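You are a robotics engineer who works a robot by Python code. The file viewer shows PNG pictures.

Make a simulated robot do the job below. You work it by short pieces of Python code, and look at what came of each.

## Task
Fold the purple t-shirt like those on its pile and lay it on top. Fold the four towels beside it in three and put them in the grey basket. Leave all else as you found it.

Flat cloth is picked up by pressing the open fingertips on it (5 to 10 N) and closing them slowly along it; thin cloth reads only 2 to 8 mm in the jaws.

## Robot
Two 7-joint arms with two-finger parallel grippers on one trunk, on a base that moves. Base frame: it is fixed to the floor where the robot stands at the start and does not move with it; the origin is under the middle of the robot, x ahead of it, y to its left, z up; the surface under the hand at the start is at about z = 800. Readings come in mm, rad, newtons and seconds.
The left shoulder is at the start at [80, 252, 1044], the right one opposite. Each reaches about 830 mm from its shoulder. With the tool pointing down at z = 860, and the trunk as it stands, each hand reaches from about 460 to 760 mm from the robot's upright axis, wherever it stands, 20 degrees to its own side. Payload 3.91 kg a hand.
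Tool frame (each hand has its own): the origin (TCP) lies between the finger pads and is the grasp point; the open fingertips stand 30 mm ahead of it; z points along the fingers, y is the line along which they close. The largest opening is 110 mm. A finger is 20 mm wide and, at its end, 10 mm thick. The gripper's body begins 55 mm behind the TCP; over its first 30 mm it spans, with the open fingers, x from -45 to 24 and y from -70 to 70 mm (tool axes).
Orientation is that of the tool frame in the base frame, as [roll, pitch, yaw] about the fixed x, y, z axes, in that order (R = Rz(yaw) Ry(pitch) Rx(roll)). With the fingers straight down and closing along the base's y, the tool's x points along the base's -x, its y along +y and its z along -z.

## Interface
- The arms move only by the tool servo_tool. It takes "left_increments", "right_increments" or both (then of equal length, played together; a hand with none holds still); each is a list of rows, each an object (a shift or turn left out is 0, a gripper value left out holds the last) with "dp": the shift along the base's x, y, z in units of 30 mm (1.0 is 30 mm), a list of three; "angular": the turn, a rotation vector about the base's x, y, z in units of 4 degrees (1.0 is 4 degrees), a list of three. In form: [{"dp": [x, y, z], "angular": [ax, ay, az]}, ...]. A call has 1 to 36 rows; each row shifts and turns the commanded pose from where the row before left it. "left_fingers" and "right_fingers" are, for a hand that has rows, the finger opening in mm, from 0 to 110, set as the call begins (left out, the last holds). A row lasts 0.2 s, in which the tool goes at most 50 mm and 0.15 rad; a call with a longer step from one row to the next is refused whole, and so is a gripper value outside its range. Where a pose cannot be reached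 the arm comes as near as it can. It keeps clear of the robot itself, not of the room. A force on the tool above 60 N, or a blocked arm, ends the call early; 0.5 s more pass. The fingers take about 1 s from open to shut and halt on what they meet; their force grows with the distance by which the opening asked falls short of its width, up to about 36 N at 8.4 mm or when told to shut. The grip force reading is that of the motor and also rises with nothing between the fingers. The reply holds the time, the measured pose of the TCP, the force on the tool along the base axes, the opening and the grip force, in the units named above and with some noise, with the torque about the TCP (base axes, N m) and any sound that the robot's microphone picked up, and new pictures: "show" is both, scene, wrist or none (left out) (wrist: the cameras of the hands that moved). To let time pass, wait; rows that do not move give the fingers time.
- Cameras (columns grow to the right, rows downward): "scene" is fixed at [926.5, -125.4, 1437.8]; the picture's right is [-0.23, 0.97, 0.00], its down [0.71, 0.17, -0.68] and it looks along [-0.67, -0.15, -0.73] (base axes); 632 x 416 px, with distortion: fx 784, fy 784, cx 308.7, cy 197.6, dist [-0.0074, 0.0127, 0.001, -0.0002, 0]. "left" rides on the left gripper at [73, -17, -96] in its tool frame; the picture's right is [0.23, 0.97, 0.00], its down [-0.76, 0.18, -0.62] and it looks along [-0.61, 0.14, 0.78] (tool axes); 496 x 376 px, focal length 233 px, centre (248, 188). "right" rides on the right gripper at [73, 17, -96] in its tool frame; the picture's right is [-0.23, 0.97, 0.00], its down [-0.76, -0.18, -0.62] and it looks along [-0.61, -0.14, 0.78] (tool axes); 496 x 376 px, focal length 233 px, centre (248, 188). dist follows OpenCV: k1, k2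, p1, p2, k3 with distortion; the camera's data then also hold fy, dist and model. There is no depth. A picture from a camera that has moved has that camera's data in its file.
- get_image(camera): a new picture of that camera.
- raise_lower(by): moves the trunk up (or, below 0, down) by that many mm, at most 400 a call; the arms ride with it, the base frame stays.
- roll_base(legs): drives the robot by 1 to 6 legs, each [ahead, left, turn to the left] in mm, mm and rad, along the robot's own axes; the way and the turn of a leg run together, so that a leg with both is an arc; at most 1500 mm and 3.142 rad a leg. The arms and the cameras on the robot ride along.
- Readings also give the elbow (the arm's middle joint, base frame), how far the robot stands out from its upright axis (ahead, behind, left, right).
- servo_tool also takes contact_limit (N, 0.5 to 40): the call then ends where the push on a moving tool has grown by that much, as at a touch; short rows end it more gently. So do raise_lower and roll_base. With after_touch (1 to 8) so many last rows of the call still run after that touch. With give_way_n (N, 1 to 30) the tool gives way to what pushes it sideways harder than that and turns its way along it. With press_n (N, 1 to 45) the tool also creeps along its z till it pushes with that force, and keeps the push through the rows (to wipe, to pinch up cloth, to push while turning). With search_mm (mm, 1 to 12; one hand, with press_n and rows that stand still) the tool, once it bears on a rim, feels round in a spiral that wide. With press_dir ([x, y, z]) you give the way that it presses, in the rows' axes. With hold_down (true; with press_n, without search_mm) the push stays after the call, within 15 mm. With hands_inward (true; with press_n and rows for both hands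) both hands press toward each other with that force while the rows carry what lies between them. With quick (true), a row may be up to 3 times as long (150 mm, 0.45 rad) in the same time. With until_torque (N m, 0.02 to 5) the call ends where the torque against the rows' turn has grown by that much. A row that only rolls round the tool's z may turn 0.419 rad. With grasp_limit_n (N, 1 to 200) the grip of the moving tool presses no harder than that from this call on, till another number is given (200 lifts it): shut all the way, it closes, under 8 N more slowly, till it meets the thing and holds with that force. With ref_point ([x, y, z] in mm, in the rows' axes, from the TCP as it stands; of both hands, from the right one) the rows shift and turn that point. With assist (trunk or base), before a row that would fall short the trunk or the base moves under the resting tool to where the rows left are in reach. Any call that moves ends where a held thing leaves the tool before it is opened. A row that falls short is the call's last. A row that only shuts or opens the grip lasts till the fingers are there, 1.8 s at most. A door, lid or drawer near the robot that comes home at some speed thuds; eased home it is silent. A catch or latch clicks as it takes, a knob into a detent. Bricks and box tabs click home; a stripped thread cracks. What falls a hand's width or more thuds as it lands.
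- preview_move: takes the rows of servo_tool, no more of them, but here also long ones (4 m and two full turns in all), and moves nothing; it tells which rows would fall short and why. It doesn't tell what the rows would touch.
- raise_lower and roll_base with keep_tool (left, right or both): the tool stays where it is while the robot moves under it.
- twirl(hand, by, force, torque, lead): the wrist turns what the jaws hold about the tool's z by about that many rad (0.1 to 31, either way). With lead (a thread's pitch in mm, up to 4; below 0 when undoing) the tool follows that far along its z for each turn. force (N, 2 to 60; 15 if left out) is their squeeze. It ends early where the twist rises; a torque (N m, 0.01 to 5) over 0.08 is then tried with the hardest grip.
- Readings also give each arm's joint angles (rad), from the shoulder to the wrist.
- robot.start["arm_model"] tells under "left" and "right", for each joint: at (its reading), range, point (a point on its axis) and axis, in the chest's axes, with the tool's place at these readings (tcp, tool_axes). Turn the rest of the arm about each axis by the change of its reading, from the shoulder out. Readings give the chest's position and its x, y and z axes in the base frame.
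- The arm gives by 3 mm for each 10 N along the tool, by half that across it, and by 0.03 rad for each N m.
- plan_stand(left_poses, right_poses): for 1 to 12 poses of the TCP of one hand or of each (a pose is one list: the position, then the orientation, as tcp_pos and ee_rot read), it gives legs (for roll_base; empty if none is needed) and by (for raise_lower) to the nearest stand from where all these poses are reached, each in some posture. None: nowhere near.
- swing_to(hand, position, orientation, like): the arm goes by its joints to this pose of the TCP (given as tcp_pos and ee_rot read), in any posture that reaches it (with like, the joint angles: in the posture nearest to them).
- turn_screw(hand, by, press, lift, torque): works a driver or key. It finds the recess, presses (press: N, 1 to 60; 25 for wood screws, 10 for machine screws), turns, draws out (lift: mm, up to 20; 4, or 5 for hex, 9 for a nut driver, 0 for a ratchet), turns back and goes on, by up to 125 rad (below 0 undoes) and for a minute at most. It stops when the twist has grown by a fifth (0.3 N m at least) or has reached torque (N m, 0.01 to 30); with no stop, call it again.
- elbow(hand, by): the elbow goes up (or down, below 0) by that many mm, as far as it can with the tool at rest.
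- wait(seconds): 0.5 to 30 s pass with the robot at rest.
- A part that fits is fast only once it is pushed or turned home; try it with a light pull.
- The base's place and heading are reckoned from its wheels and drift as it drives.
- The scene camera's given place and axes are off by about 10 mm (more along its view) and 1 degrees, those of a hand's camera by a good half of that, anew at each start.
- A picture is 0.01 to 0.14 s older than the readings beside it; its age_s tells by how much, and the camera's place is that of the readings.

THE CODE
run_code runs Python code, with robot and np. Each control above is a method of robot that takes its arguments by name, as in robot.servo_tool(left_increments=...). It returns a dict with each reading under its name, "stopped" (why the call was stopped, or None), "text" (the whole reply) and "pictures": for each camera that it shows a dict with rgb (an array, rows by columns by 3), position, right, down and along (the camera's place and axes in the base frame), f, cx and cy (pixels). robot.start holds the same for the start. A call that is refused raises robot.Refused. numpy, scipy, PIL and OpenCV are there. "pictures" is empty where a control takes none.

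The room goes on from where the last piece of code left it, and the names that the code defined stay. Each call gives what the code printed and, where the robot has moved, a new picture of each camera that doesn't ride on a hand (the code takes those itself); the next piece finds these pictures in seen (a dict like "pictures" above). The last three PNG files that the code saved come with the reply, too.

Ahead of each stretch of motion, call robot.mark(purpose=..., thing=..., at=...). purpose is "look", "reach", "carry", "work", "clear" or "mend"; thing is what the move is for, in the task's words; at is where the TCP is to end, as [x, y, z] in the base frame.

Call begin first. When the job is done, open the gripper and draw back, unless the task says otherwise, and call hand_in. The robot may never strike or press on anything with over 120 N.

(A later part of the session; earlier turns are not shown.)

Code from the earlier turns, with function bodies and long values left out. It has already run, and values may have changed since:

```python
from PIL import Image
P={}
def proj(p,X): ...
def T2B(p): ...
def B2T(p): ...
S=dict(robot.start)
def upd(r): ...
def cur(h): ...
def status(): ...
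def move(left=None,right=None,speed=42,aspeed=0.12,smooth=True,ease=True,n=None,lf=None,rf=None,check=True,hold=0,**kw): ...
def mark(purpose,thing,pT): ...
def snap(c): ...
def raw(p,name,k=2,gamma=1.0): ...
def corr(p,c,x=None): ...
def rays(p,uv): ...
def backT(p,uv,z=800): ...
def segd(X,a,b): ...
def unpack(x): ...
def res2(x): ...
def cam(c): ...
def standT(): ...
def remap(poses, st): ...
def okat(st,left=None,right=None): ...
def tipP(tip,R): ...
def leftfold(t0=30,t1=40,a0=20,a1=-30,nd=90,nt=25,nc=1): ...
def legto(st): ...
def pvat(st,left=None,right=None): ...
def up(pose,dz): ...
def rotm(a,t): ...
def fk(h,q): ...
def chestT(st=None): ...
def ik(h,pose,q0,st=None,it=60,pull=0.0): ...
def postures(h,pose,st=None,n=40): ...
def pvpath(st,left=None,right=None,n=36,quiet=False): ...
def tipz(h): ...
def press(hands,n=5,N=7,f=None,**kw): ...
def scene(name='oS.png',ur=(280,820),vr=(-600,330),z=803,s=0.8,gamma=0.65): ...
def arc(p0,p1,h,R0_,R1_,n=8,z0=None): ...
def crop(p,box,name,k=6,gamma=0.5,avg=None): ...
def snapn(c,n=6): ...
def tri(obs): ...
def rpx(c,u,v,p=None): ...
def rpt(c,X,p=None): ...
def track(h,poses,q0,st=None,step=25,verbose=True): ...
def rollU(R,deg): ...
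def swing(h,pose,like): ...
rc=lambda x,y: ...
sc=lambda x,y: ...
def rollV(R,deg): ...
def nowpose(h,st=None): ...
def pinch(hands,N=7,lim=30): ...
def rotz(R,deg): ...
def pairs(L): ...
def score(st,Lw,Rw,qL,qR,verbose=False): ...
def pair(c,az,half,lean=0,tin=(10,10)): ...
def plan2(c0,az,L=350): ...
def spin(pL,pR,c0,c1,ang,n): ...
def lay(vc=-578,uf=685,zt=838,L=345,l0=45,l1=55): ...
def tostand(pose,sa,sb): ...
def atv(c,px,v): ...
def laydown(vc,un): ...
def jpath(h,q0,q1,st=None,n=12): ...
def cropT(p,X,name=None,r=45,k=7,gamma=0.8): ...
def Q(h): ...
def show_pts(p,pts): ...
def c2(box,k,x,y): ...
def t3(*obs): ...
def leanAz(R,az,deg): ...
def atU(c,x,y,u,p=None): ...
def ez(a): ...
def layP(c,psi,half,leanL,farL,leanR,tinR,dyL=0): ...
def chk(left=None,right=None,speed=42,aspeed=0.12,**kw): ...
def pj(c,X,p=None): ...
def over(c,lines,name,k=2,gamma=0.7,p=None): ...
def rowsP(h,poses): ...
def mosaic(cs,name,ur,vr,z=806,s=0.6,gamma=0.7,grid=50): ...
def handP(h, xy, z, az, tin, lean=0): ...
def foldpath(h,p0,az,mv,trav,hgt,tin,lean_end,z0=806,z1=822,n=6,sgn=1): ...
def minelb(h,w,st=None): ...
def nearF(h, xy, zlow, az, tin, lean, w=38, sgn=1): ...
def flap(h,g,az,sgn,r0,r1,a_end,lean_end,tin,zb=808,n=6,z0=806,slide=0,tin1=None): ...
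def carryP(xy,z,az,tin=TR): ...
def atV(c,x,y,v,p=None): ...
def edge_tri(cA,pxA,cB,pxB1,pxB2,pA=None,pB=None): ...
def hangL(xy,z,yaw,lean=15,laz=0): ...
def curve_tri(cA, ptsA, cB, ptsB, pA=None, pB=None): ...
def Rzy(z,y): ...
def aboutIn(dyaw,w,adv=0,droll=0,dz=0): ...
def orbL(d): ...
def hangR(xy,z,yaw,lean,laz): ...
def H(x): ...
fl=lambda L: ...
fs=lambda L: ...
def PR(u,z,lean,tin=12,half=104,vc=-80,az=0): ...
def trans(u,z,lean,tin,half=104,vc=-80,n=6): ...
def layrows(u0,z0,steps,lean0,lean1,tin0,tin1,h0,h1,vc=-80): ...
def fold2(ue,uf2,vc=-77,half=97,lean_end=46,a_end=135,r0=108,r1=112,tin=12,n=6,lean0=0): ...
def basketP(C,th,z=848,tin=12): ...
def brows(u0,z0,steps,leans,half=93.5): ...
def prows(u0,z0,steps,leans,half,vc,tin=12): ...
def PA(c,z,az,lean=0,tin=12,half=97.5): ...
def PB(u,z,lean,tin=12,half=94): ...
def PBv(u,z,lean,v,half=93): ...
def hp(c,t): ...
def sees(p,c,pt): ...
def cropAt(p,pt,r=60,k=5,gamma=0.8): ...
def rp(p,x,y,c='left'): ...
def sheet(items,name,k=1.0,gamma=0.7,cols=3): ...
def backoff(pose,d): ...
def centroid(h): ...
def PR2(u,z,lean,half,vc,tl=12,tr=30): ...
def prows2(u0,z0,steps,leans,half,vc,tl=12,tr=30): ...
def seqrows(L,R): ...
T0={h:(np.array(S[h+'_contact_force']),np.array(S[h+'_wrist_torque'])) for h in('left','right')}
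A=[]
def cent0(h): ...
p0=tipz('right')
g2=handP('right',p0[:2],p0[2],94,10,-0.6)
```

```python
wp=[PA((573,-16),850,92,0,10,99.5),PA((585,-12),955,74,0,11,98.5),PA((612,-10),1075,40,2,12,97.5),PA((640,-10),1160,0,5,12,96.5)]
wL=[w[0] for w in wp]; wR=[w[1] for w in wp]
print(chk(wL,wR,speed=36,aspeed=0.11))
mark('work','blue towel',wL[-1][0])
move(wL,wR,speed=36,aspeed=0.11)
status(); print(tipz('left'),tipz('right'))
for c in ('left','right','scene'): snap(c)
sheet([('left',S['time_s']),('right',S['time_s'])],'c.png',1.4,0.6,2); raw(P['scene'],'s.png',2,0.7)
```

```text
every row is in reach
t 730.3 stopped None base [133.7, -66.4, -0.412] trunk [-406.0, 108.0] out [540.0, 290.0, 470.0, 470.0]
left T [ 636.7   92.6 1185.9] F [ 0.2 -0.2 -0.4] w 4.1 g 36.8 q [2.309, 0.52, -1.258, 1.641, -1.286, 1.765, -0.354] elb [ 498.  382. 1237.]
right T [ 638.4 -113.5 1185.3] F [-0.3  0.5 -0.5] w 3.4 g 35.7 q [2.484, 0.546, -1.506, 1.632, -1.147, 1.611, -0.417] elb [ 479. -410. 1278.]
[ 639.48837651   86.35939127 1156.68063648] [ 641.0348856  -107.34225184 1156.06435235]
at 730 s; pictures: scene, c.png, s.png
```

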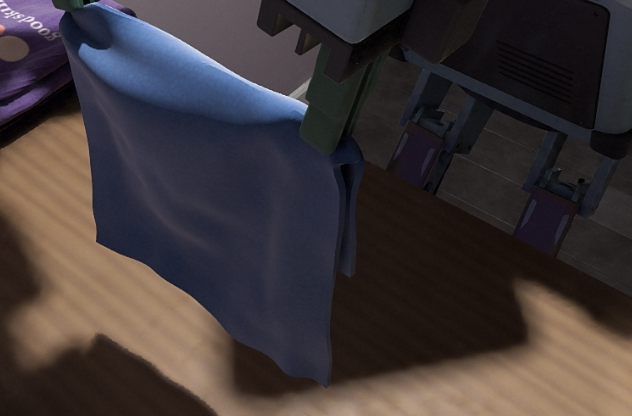

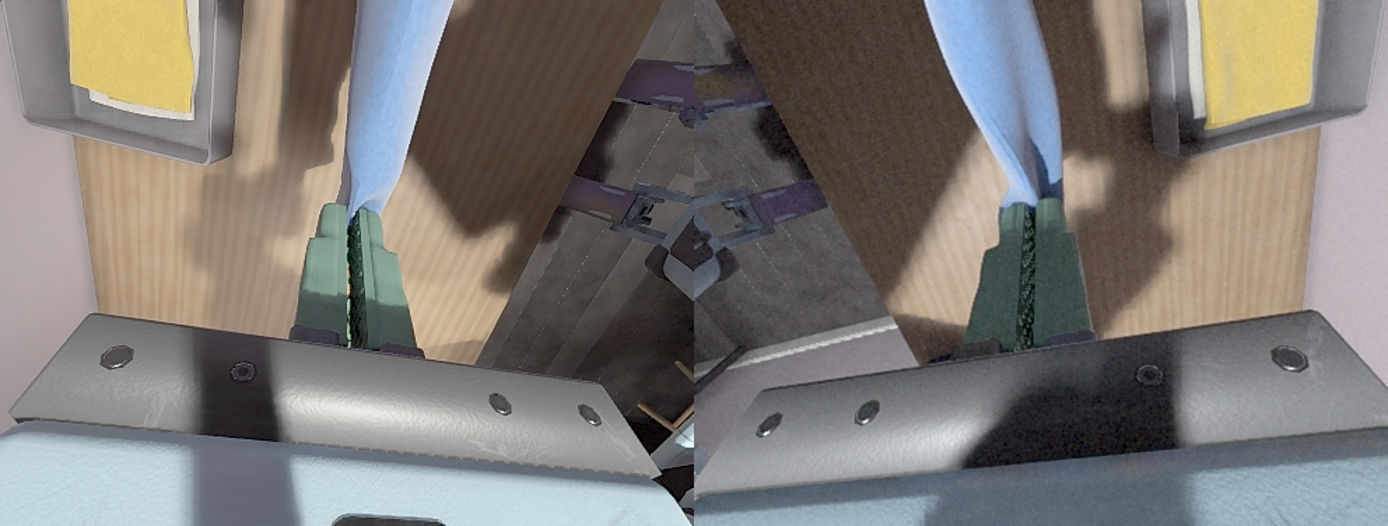

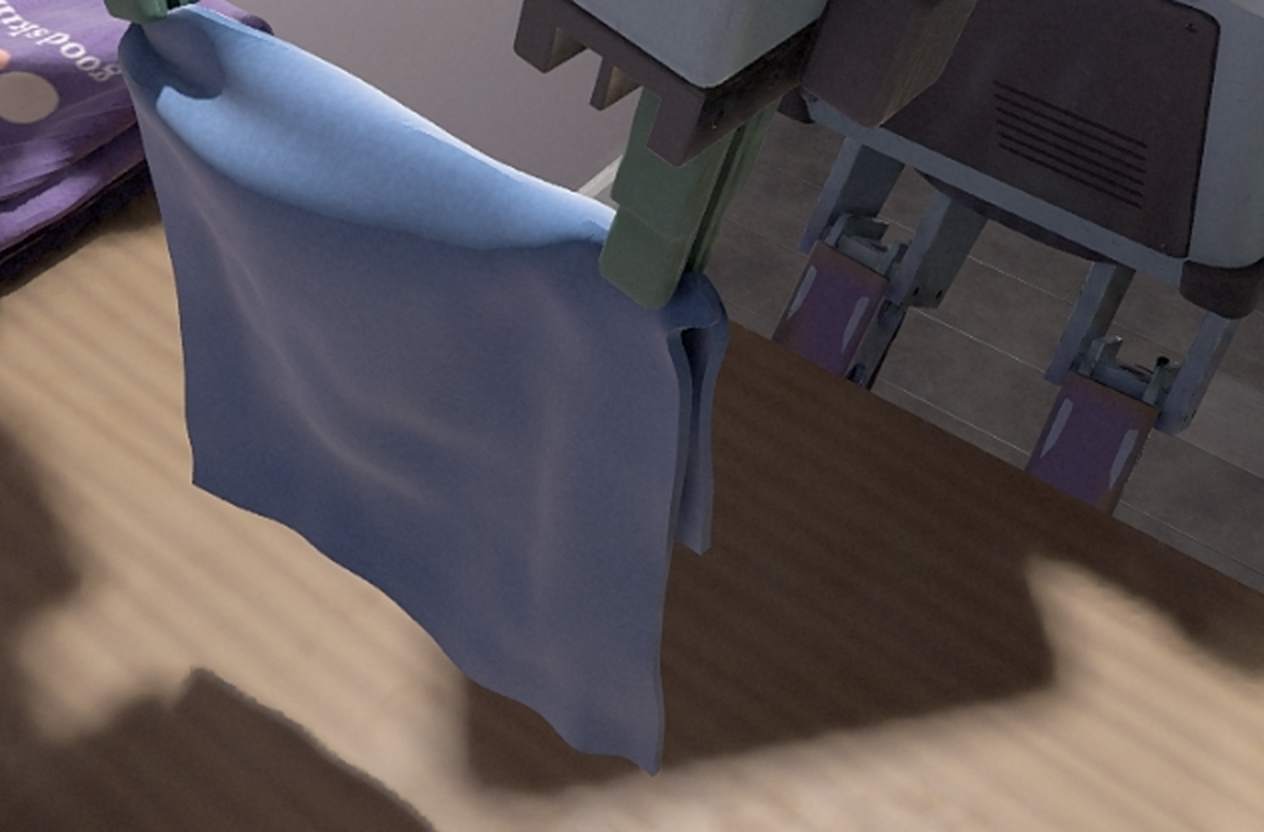

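```python
for (x,y),vs in [((192,484),(-135,-128,-120)),((655,774),(98,106,114)),((705,553),(98,106,114))]:
    print([atV('scene',x/2,y/2,v) for v in vs],atU('scene',x/2,y/2,640))
mark('carry','blue towel',(736,90,1186))
upd(robot.roll_base(legs=[legto((245,-10,0))])); print(S['stopped'],standT()); print(tipz('left'),tipz('right'))
for c in ('left','right'): snapn(c,3)
mosaic([cam('left'),cam('right')],'m.png',(780,1070),(-220,200),z=842,s=0.6,gamma=0.7)
mosaic([cam('left'),cam('right')],'m2.png',(780,1070),(-220,200),z=880,s=0.6,gamma=0.7)
```

```text
[array([ 659., -135.,  928.]), array([ 664., -128.,  937.]), array([ 668., -120.,  948.])] [ 640. -168.  886.]
[array([649.,  98., 925.]), array([661., 106., 950.]), array([674., 114., 976.])] [640.  92. 905.]
[array([ 627.,   98., 1033.]), array([ 640.,  106., 1054.]), array([ 654.,  114., 1074.])] [ 640.  106. 1053.]
None (np.float64(245.0533589240769), np.float64(-11.10636214192314), np.float64(0.23791351768857666))
[ 734.23425637   86.14317742 1156.92989936] [ 735.96936762 -108.0590855  1156.15819672]
at 732 s; pictures: scene, m.png, m2.png
```

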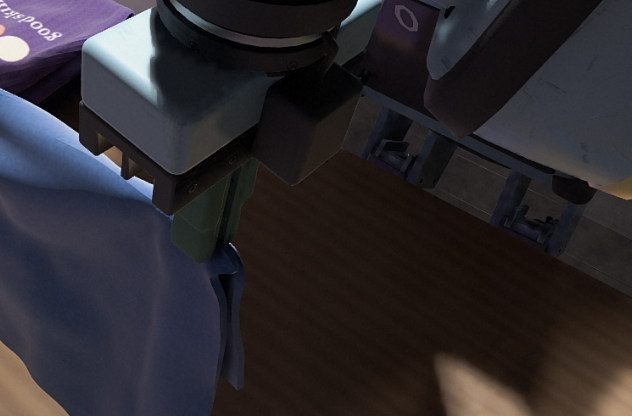

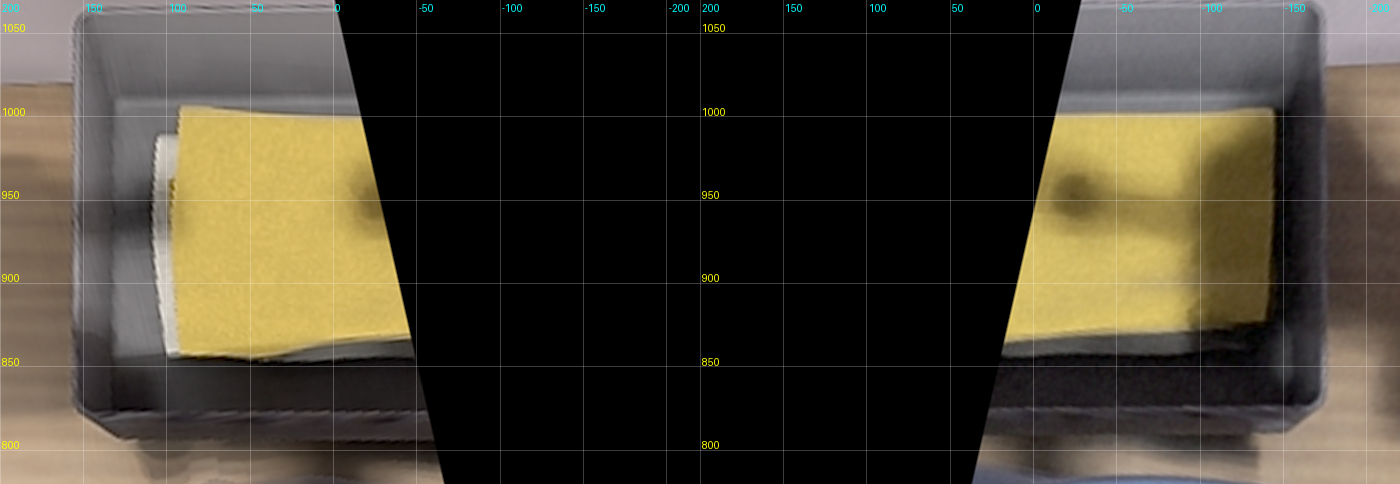

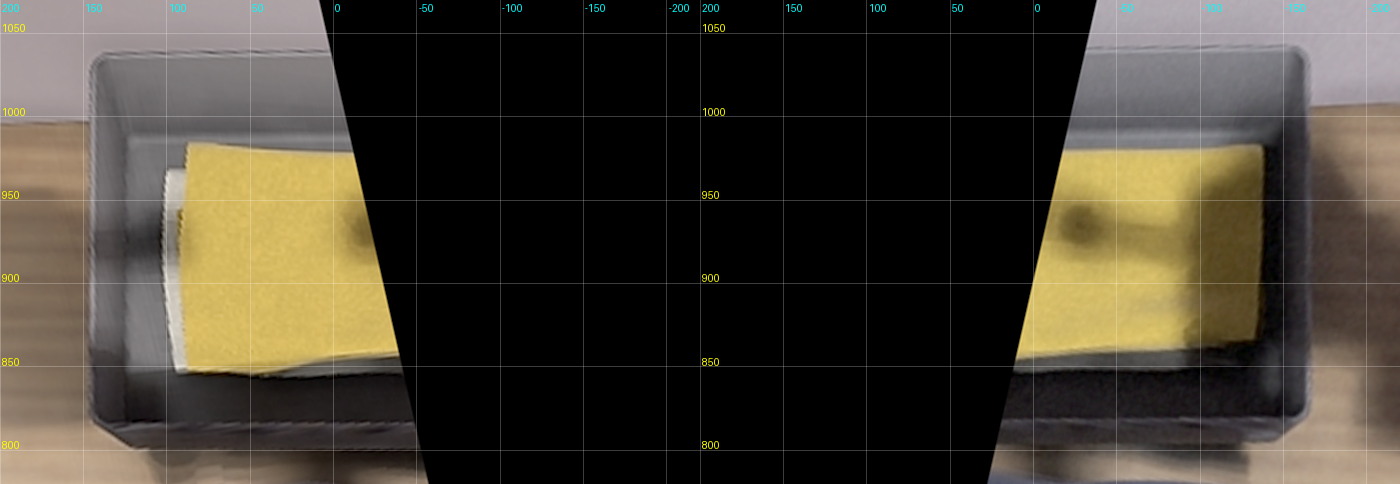

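```python
cl,cr=cam('left'),cam('right'); ol,orr=hp('left',672.2),hp('right',672.2)
def ontop(p,pt,z): 
    u,v,d=proj(p,T2B(np.array([pt[0],pt[1],z],float))[None]); return u[0],v[0]
mosaic([cl,ol],'m.png',(830,1030),(20,140),z=842,s=0.25,gamma=0.7,grid=20)
mosaic([cr,orr],'m2.png',(830,1030),(-180,-60),z=842,s=0.25,gamma=0.7,grid=20)
print(B2T(cl['position']),B2T(ol['position']),B2T(cr['position']),B2T(orr['position']))
```

```text
[ 742.09956666   38.19805765 1299.26249854] [ 869.69788343   26.90512729 1087.69626431] [ 744.99232371  -64.53872122 1293.08498724] [ 872.11950396  -69.66500517 1083.18963204]
at 732 s; pictures: m.png, m2.png
```

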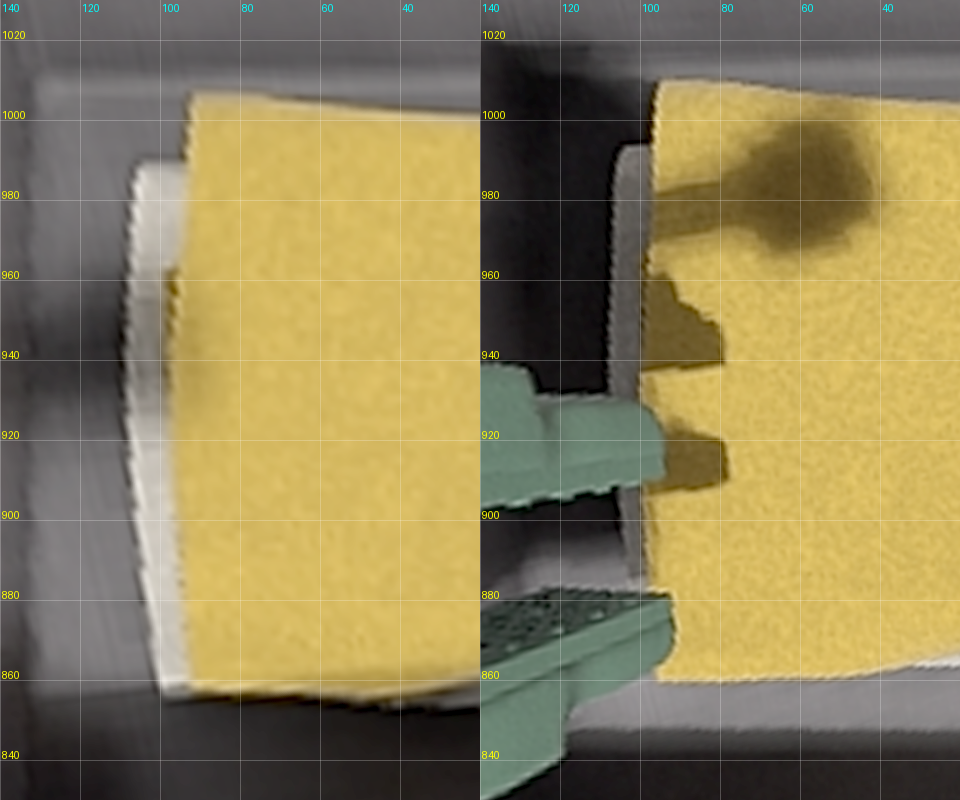

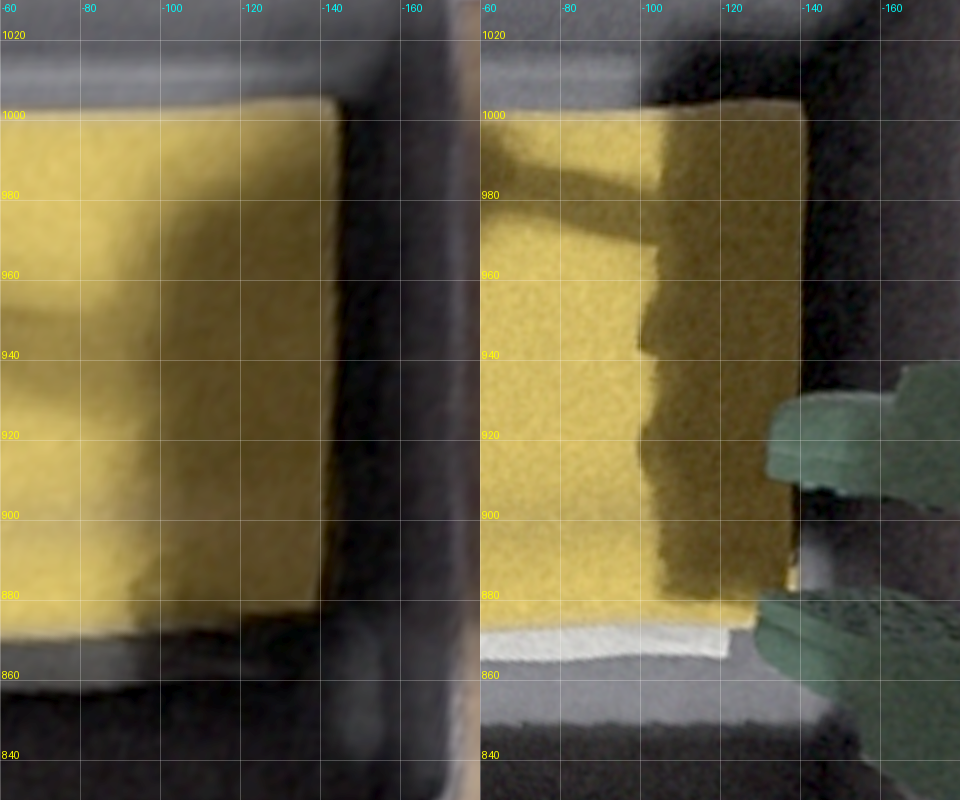

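```python
VB=-7; ST=842
w=[PB(800,1152,5,half=96.5),PB(856,1138,5,half=96.5),PB(872,ST+272,5,half=96.5)]
wL=[x[0] for x in w]; wR=[x[1] for x in w]
print(chk(wL,wR,speed=20))
mark('carry','blue towel',wL[-1][0])
move(wL,wR,speed=20,hold=3)
status(); print(tipz('left'),tipz('right'))
for c in ('left','right'): snap(c)
sheet([('left',S['time_s']),('right',S['time_s'])],'c.png',1.5,0.7,2)
rows=brows(872,ST+272,[(30,-20),(34,-41),(26,-42),(16,-35),(6,-18)],[6,10,15,19,22],96)
print(robot.preview_move(**rows)['text'])
```

```text
every row is in reach
t 737.5 stopped None base [220.5, -108.0, -0.406] trunk [-407.0, 107.0] out [680.0, 290.0, 400.0, 390.0]
left T [ 870.3   95.  1142.7] F [ 0.2 -0.7 -0.3] w 4.1 g 36.2 q [2.241, 0.291, -1.339, 1.014, -1.456, 1.721, -0.808] elb [ 623.  308. 1220.]
right T [ 870.3 -110.  1142.3] F [-0.5  0.8 -0.5] w 3.4 g 35.2 q [2.34, 0.29, -1.552, 1.011, -1.274, 1.614, -0.812] elb [ 618. -330. 1246.]
[ 872.90757262   88.91219482 1113.44254844] [ 872.82362931 -103.67110567 1113.07525218]
every row is in reach
at 738 s; pictures: scene, c.png
```

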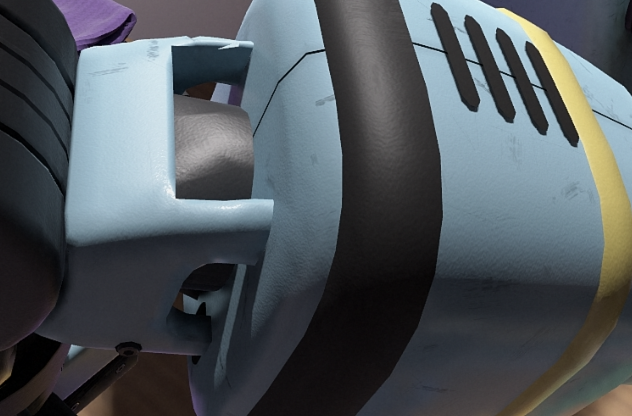

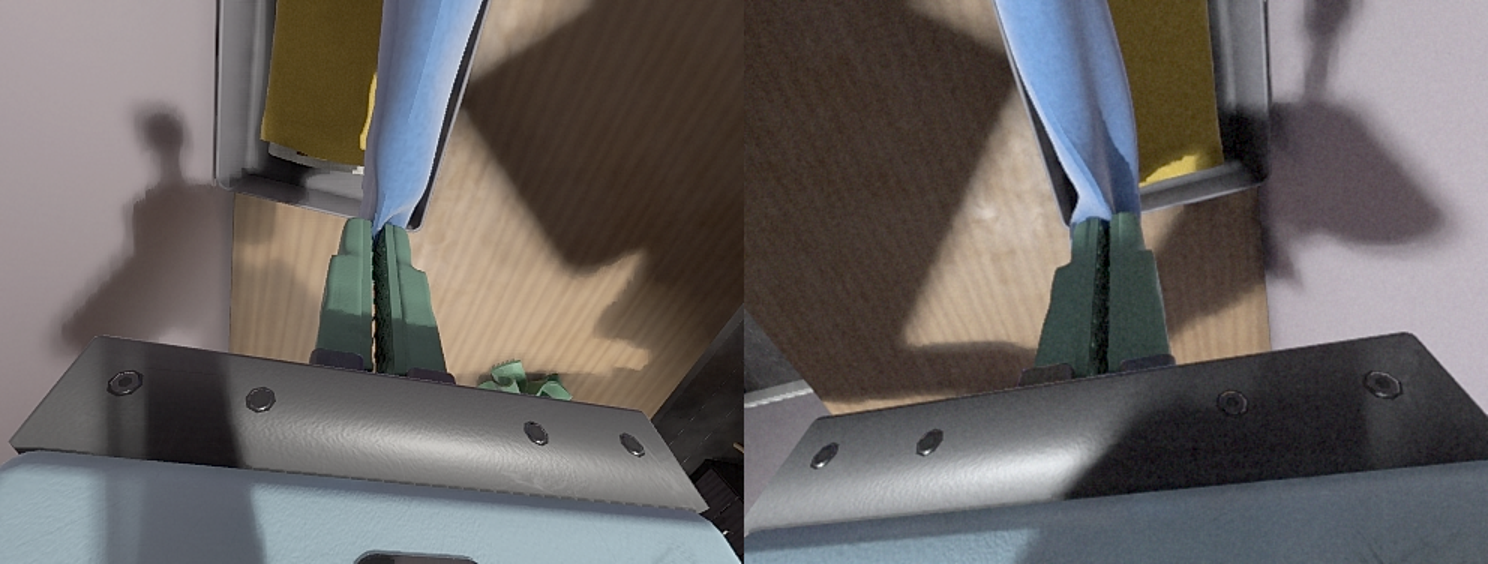

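```python
mark('work','blue towel',PB(984,958,22)[0][0])
upd(robot.servo_tool(**rows,quick=True)); print(S['stopped'])
status(); print(tipz('left'),tipz('right'))
for c in ('left','right'): snap(c)
sheet([('left',S['time_s']),('right',S['time_s'])],'c.png',1.5,0.7,2)
mosaic([cam('left'),cam('right')],'m.png',(800,1060),(-200,180),z=846,s=0.55,gamma=0.7)
```

```text
None
t 739.6 stopped None base [220.5, -108.0, -0.406] trunk [-407.0, 107.0] out [760.0, 290.0, 370.0, 370.0]
left T [972.6  94.8 985.4] F [ 0.4 -0.8 -0.1] w 4.1 g 36.2 q [1.998, 0.229, -1.438, 0.846, -1.705, 1.213, -1.004] elb [ 636.  286. 1138.]
right T [ 972.9 -109.   986.1] F [-0.3  1.  -0.4] w 3.4 g 36.3 q [2.096, 0.213, -1.679, 0.843, -1.511, 1.117, -0.97] elb [ 637. -305. 1163.]
[983.39229222  88.24733314 958.19008545] [ 983.79105426 -102.82205331  958.85803829]
at 740 s; pictures: scene, c.png, m.png
```

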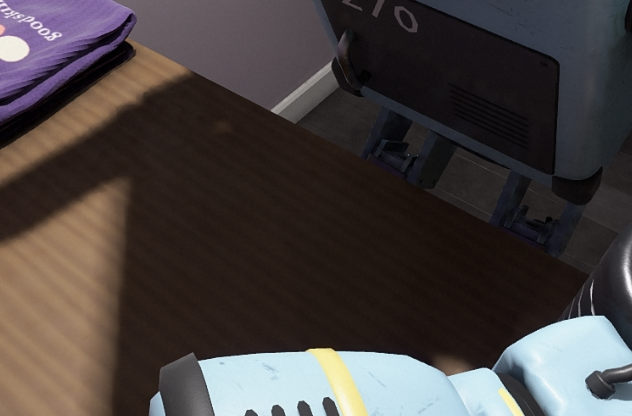

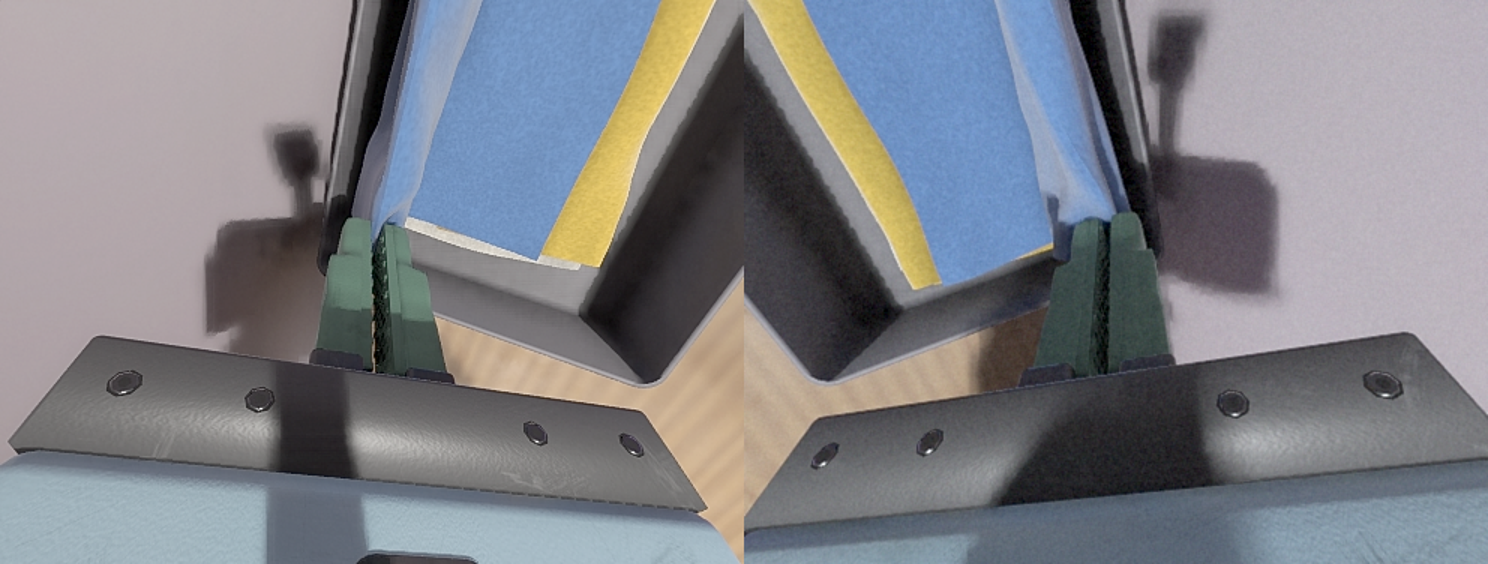

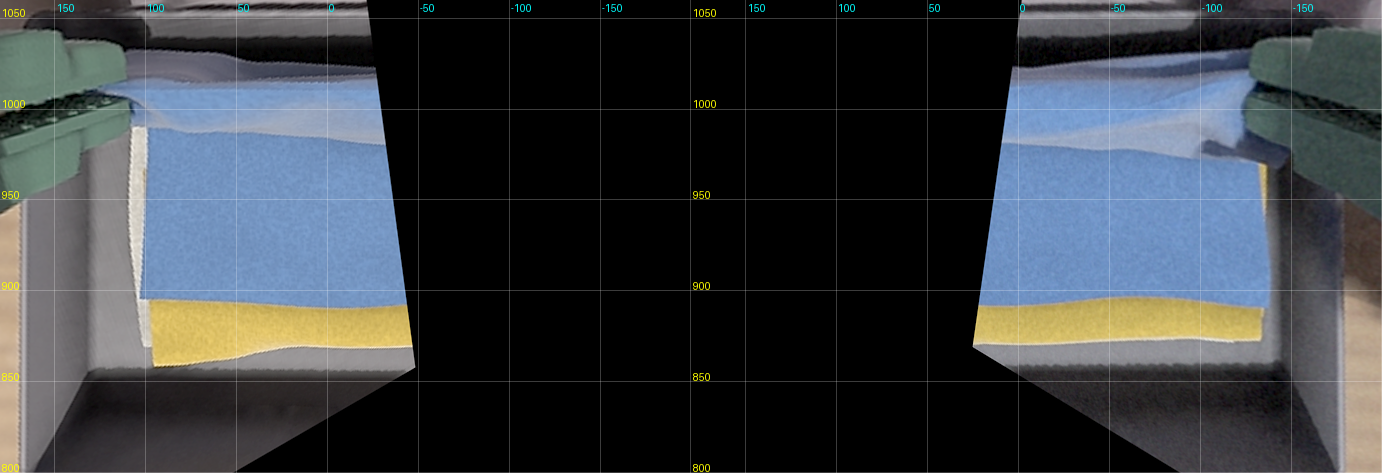

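```python
a_,b_=PBv(996,ST+107,23,-14,96)
mark('work','blue towel',a_[0])
move([a_],[b_],n=3,hold=1)
status(); print(tipz('left'),tipz('right'))
for c in ('left','right'): snap(c)
sheet([('left',S['time_s']),('right',S['time_s']),('left',665.2),('right',665.2)],'c.png',1.4,0.7,2)
mosaic([cam('left'),cam('right')],'m.png',(800,1060),(-200,180),z=848,s=0.55,gamma=0.7)
mosaic([hp('left',665.2),hp('right',665.2)],'m2.png',(800,1060),(-200,180),z=831,s=0.55,gamma=0.7)
```

```text
t 740.9 stopped None base [220.5, -108.0, -0.406] trunk [-407.0, 107.0] out [780.0, 290.0, 350.0, 360.0]
left T [984.4  89.1 975.8] F [ 0.3 -1.9 -0.1] w 4.1 g 35.9 q [1.99, 0.175, -1.445, 0.754, -1.723, 1.178, -1.037] elb [ 638.  269. 1134.]
right T [ 984.3 -116.1  975.4] F [-0.2  2.  -0.4] w 3.4 g 35.8 q [2.072, 0.197, -1.676, 0.78, -1.517, 1.087, -1.012] elb [ 638. -299. 1155.]
[995.86863707  83.04604464 948.7495278 ] [ 995.8301087  -109.97691052  948.37545701]
at 741 s; pictures: scene, c.png, m.png, m2.png
```

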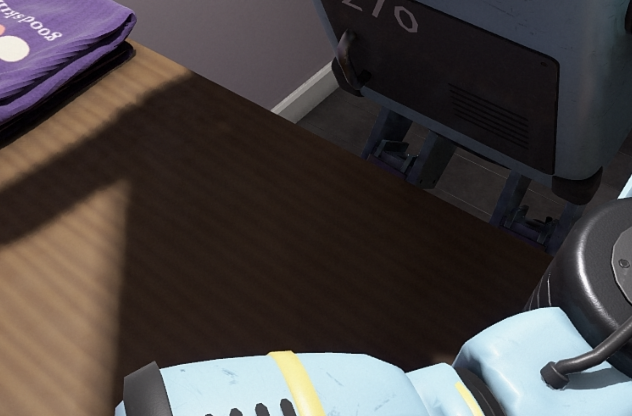

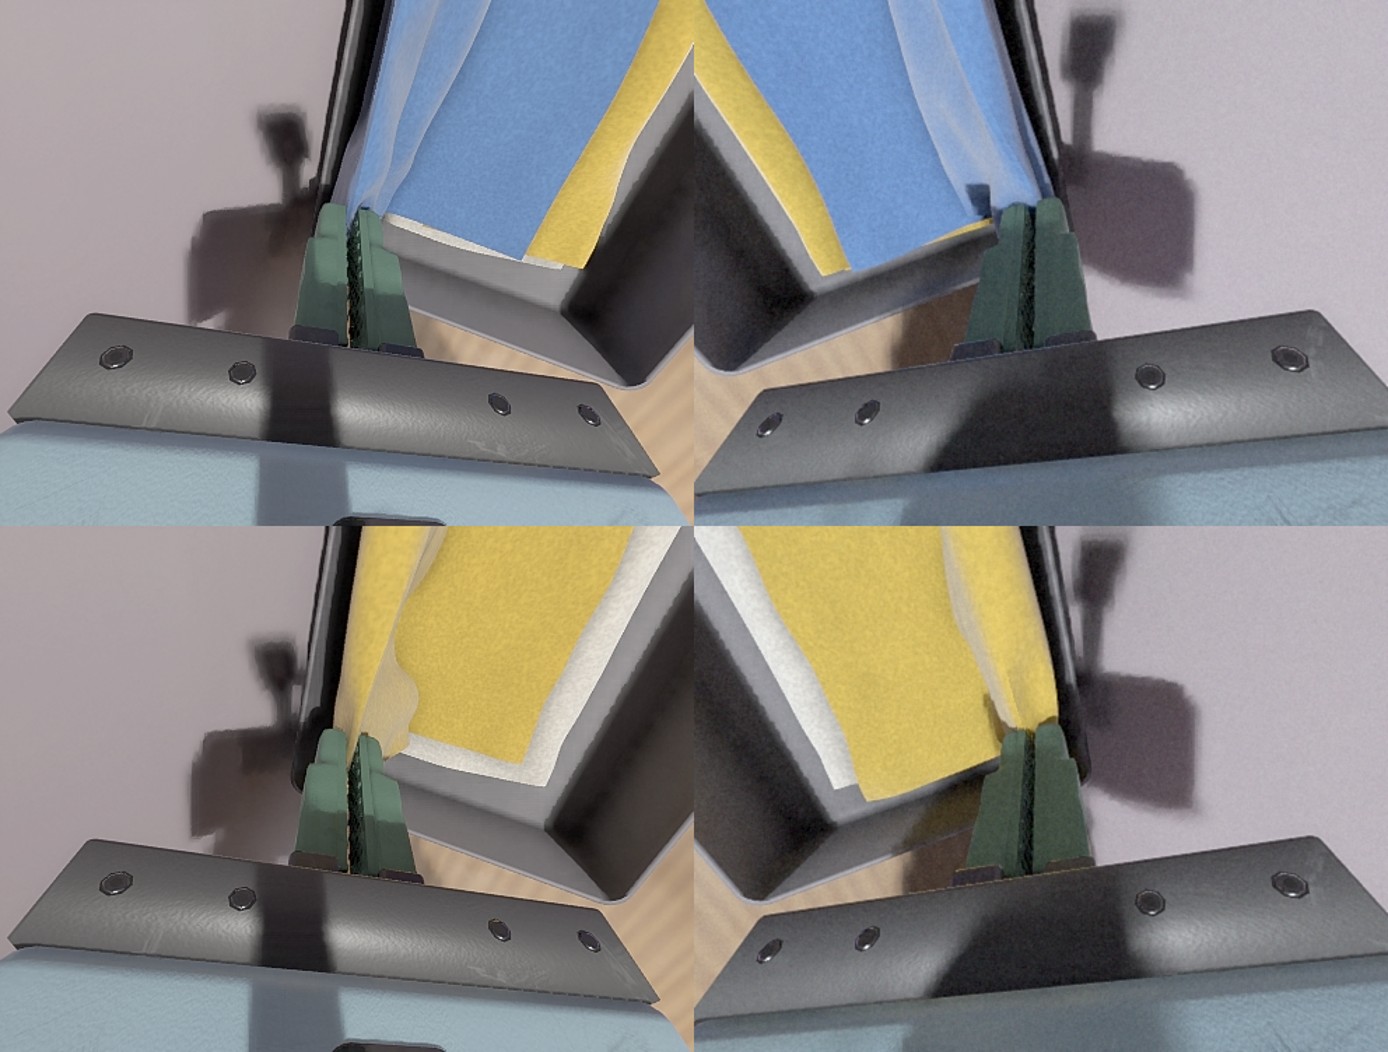

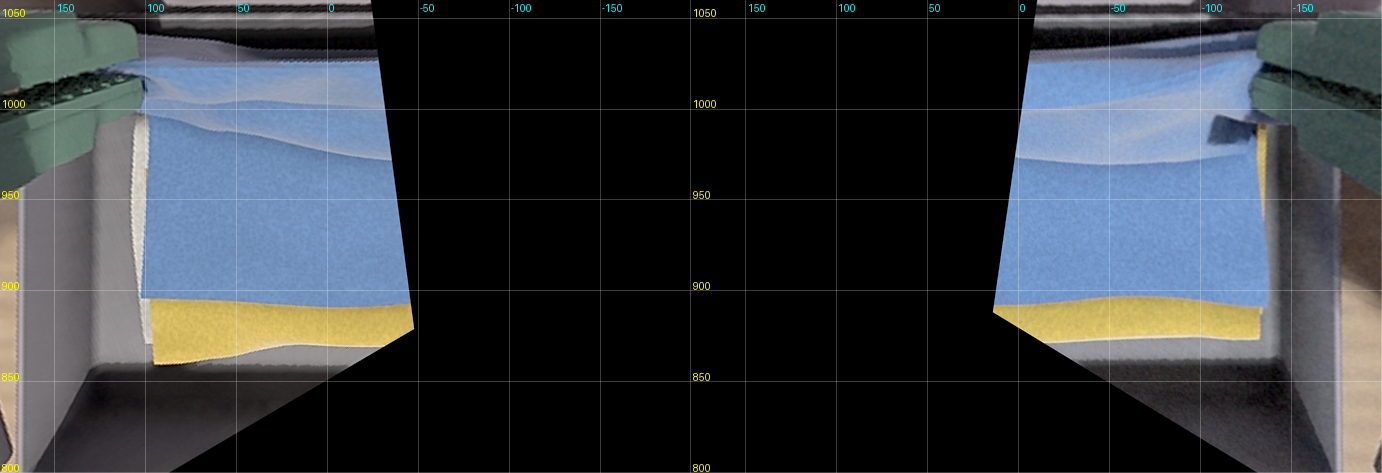

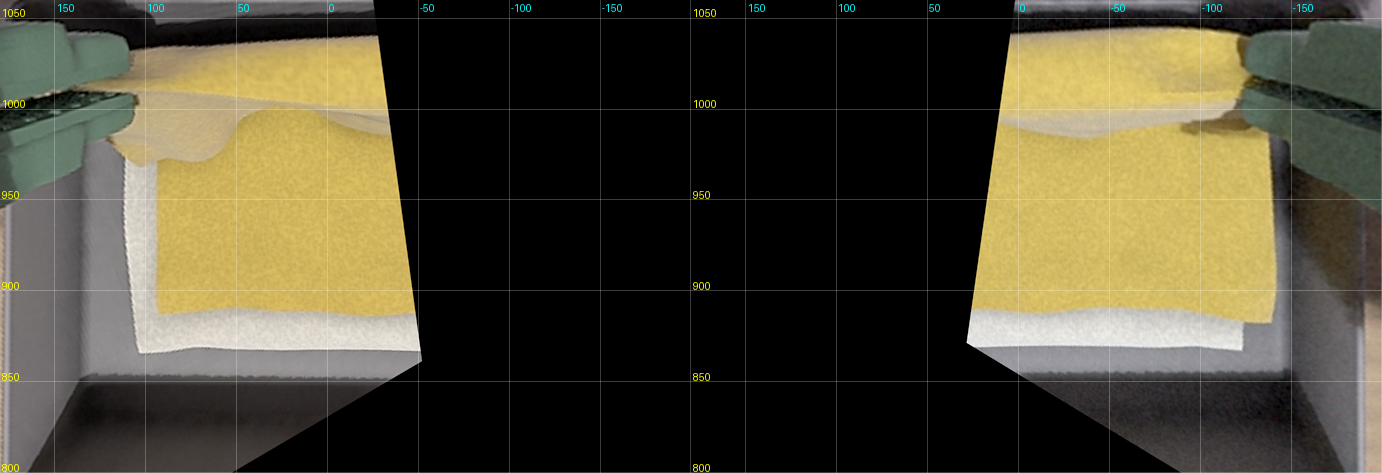

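```python
snapn('left',4); snapn('right',4)
A=[]
for c,box in (('left',(230,0,430,200)),('right',(70,0,270,200))):
    x=P[c]['rgb'][box[1]:box[3],box[0]:box[2]].astype(float); x=(x/np.percentile(x,99.5)).clip(0,1)**1.3
    A.append(np.array(Image.fromarray((255*x).astype('uint8')).resize((740,740),Image.BICUBIC)))
Image.fromarray(np.concatenate(A,1)).save('c.png')
for z in (848,860,875):
    mosaic([cam('left'),cam('right')],f'm{z}.png',(940,1040),(-60,40),z=z,s=0.3,gamma=1.2,grid=20)
Image.fromarray(np.concatenate([np.array(Image.open(f'm{z}.png')) for z in (848,860,875)],0)).save('m.png')
Image.open('c.png').save('c.png')
```

```text
at 741 s; pictures: m875.png, m.png, c.png
```

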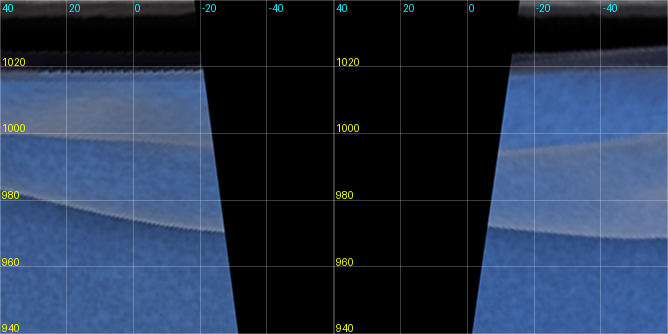

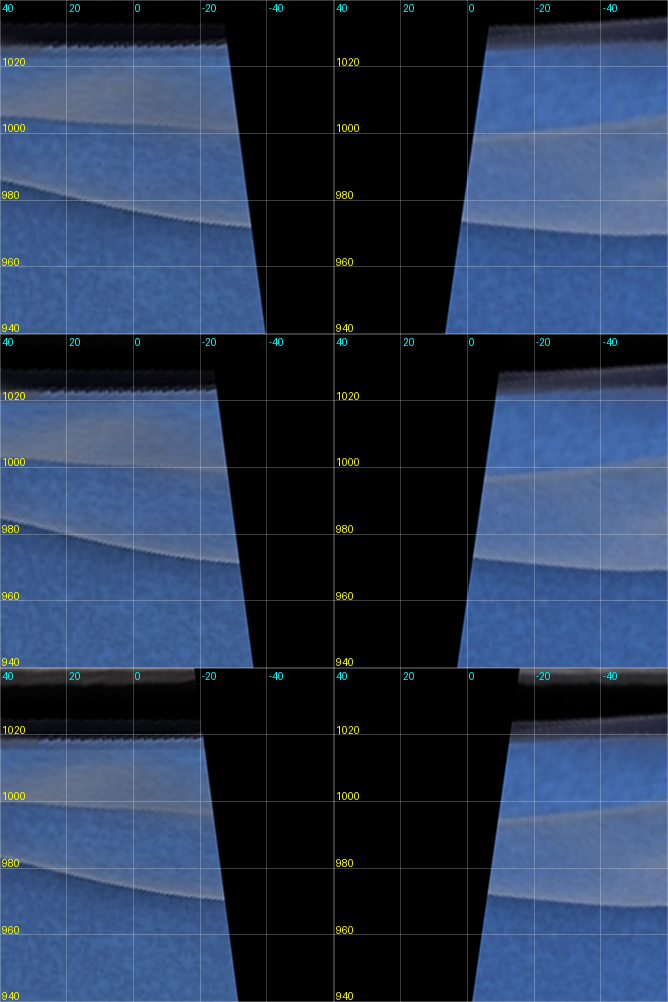

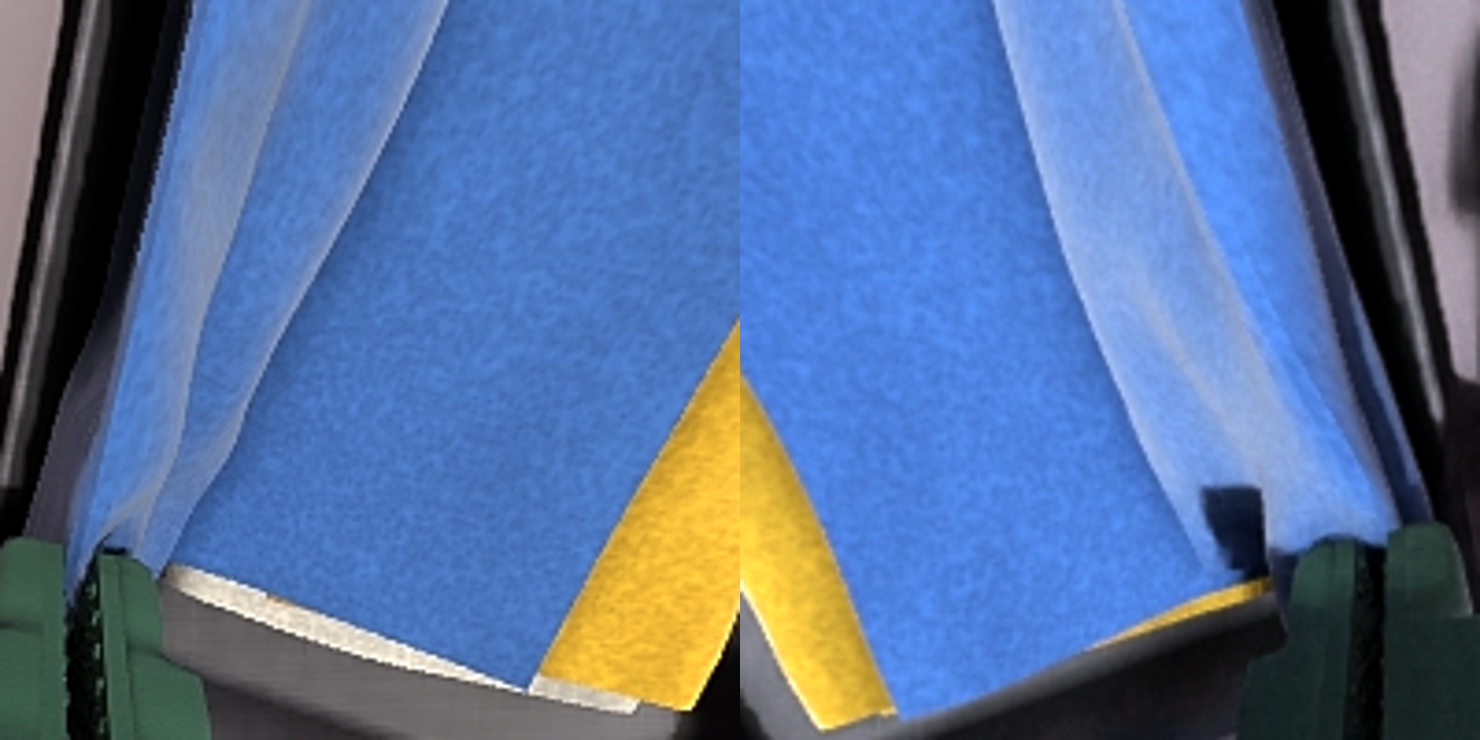

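```python
a_,b_=PBv(999,969,23,-15,95)
mark('mend','blue towel',a_[0])
move([a_],[b_],n=3,hold=1)
status(); print(tipz('left'),tipz('right'))
for c in ('left','right'): snap(c)
sheet([('left',S['time_s']),('right',S['time_s'])],'c.png',1.5,0.9,2)
mosaic([cam('left'),cam('right')],'m.png',(800,1060),(-200,180),z=850,s=0.55,gamma=0.9)
```

```text
t 742.8 stopped None base [220.5, -108.0, -0.406] trunk [-407.0, 107.0] out [780.0, 290.0, 350.0, 360.0]
left T [987.7  86.1 996.2] F [ 0.3 -0.3 -0.5] w 4.1 g 36.2 q [2.019, 0.152, -1.431, 0.714, -1.707, 1.203, -1.056] elb [ 638.  261. 1145.]
right T [ 988.  -116.4  996.3] F [-0.3  0.6 -0.6] w 3.2 g 35.8 q [2.096, 0.183, -1.656, 0.744, -1.497, 1.117, -1.051] elb [ 638. -295. 1164.]
[999.21711288  79.76162113 969.2318823 ] [ 999.50047877 -109.99911488  969.36084407]
at 743 s; pictures: scene, c.png, m.png
```

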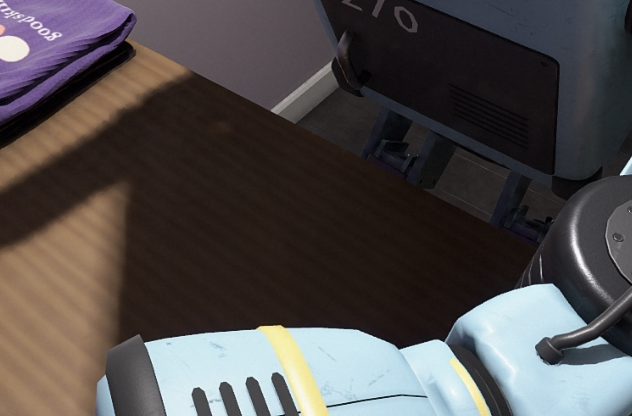

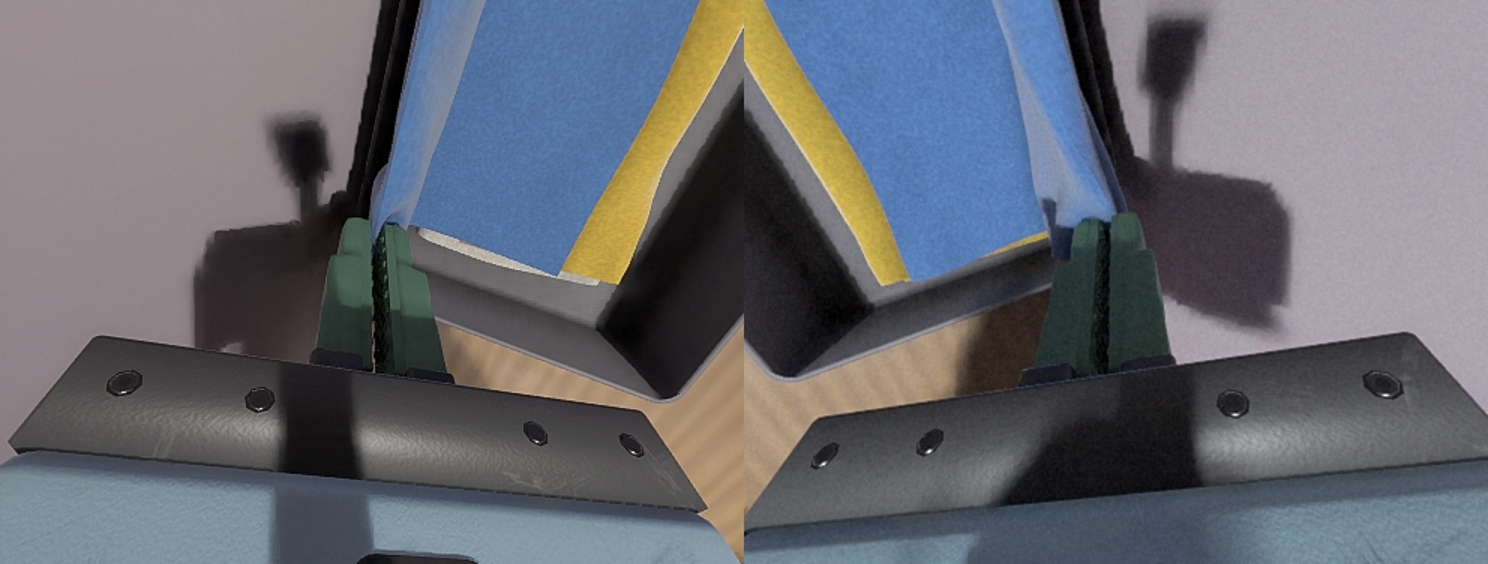

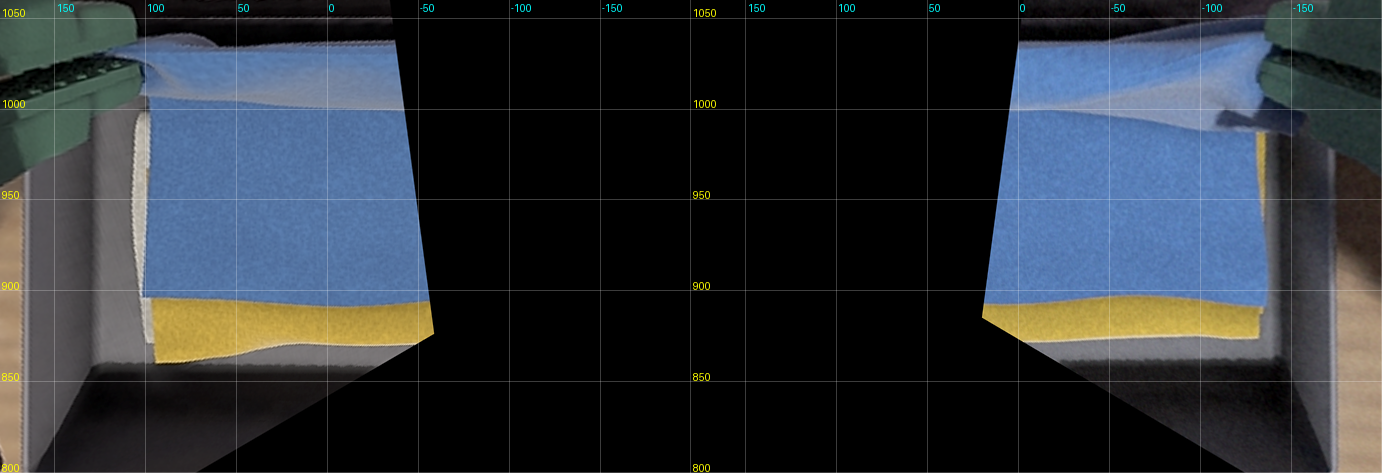

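```python
w=[PBv(983,ST+117,24,-16,95),PBv(955,ST+105,26,-16,95),PBv(922,ST+79,29,-17,95),PBv(900,ST+48,32,-17,95),PBv(890,ST+39,34,-17,95)]
wL=[x[0] for x in w]; wR=[x[1] for x in w]
print(chk(wL,wR,speed=24))
mark('work','blue towel',wL[-1][0])
move(wL,wR,speed=24,hold=1)
status(); print(tipz('left'),tipz('right'))
for c in ('left','right'): snap(c)
sheet([('left',S['time_s']),('right',S['time_s']),('left',669.3),('right',669.3)],'c.png',1.4,0.8,2)
mosaic([cam('left'),cam('right')],'m.png',(800,1060),(-200,180),z=860,s=0.55,gamma=0.9)
```

```text
every row is in reach
t 745.3 stopped None base [220.5, -108.0, -0.406] trunk [-407.0, 107.0] out [660.0, 290.0, 460.0, 470.0]
left T [873.   83.3 904.5] F [ 0.4 -0.  -0.3] w 4.1 g 36.0 q [1.871, 0.524, -1.613, 1.613, -2.19, 1.023, -0.37] elb [ 604.  380. 1097.]
right T [ 873.1 -118.5  905.1] F [ 0.1  0.  -0.5] w 3.2 g 36.1 q [2.053, 0.529, -1.868, 1.632, -2.105, 0.876, -0.271] elb [ 609. -407. 1145.]
[889.41290988  77.10151228 880.17818816] [ 889.52978348 -112.35944657  880.786444  ]
at 745 s; pictures: scene, c.png, m.png
```

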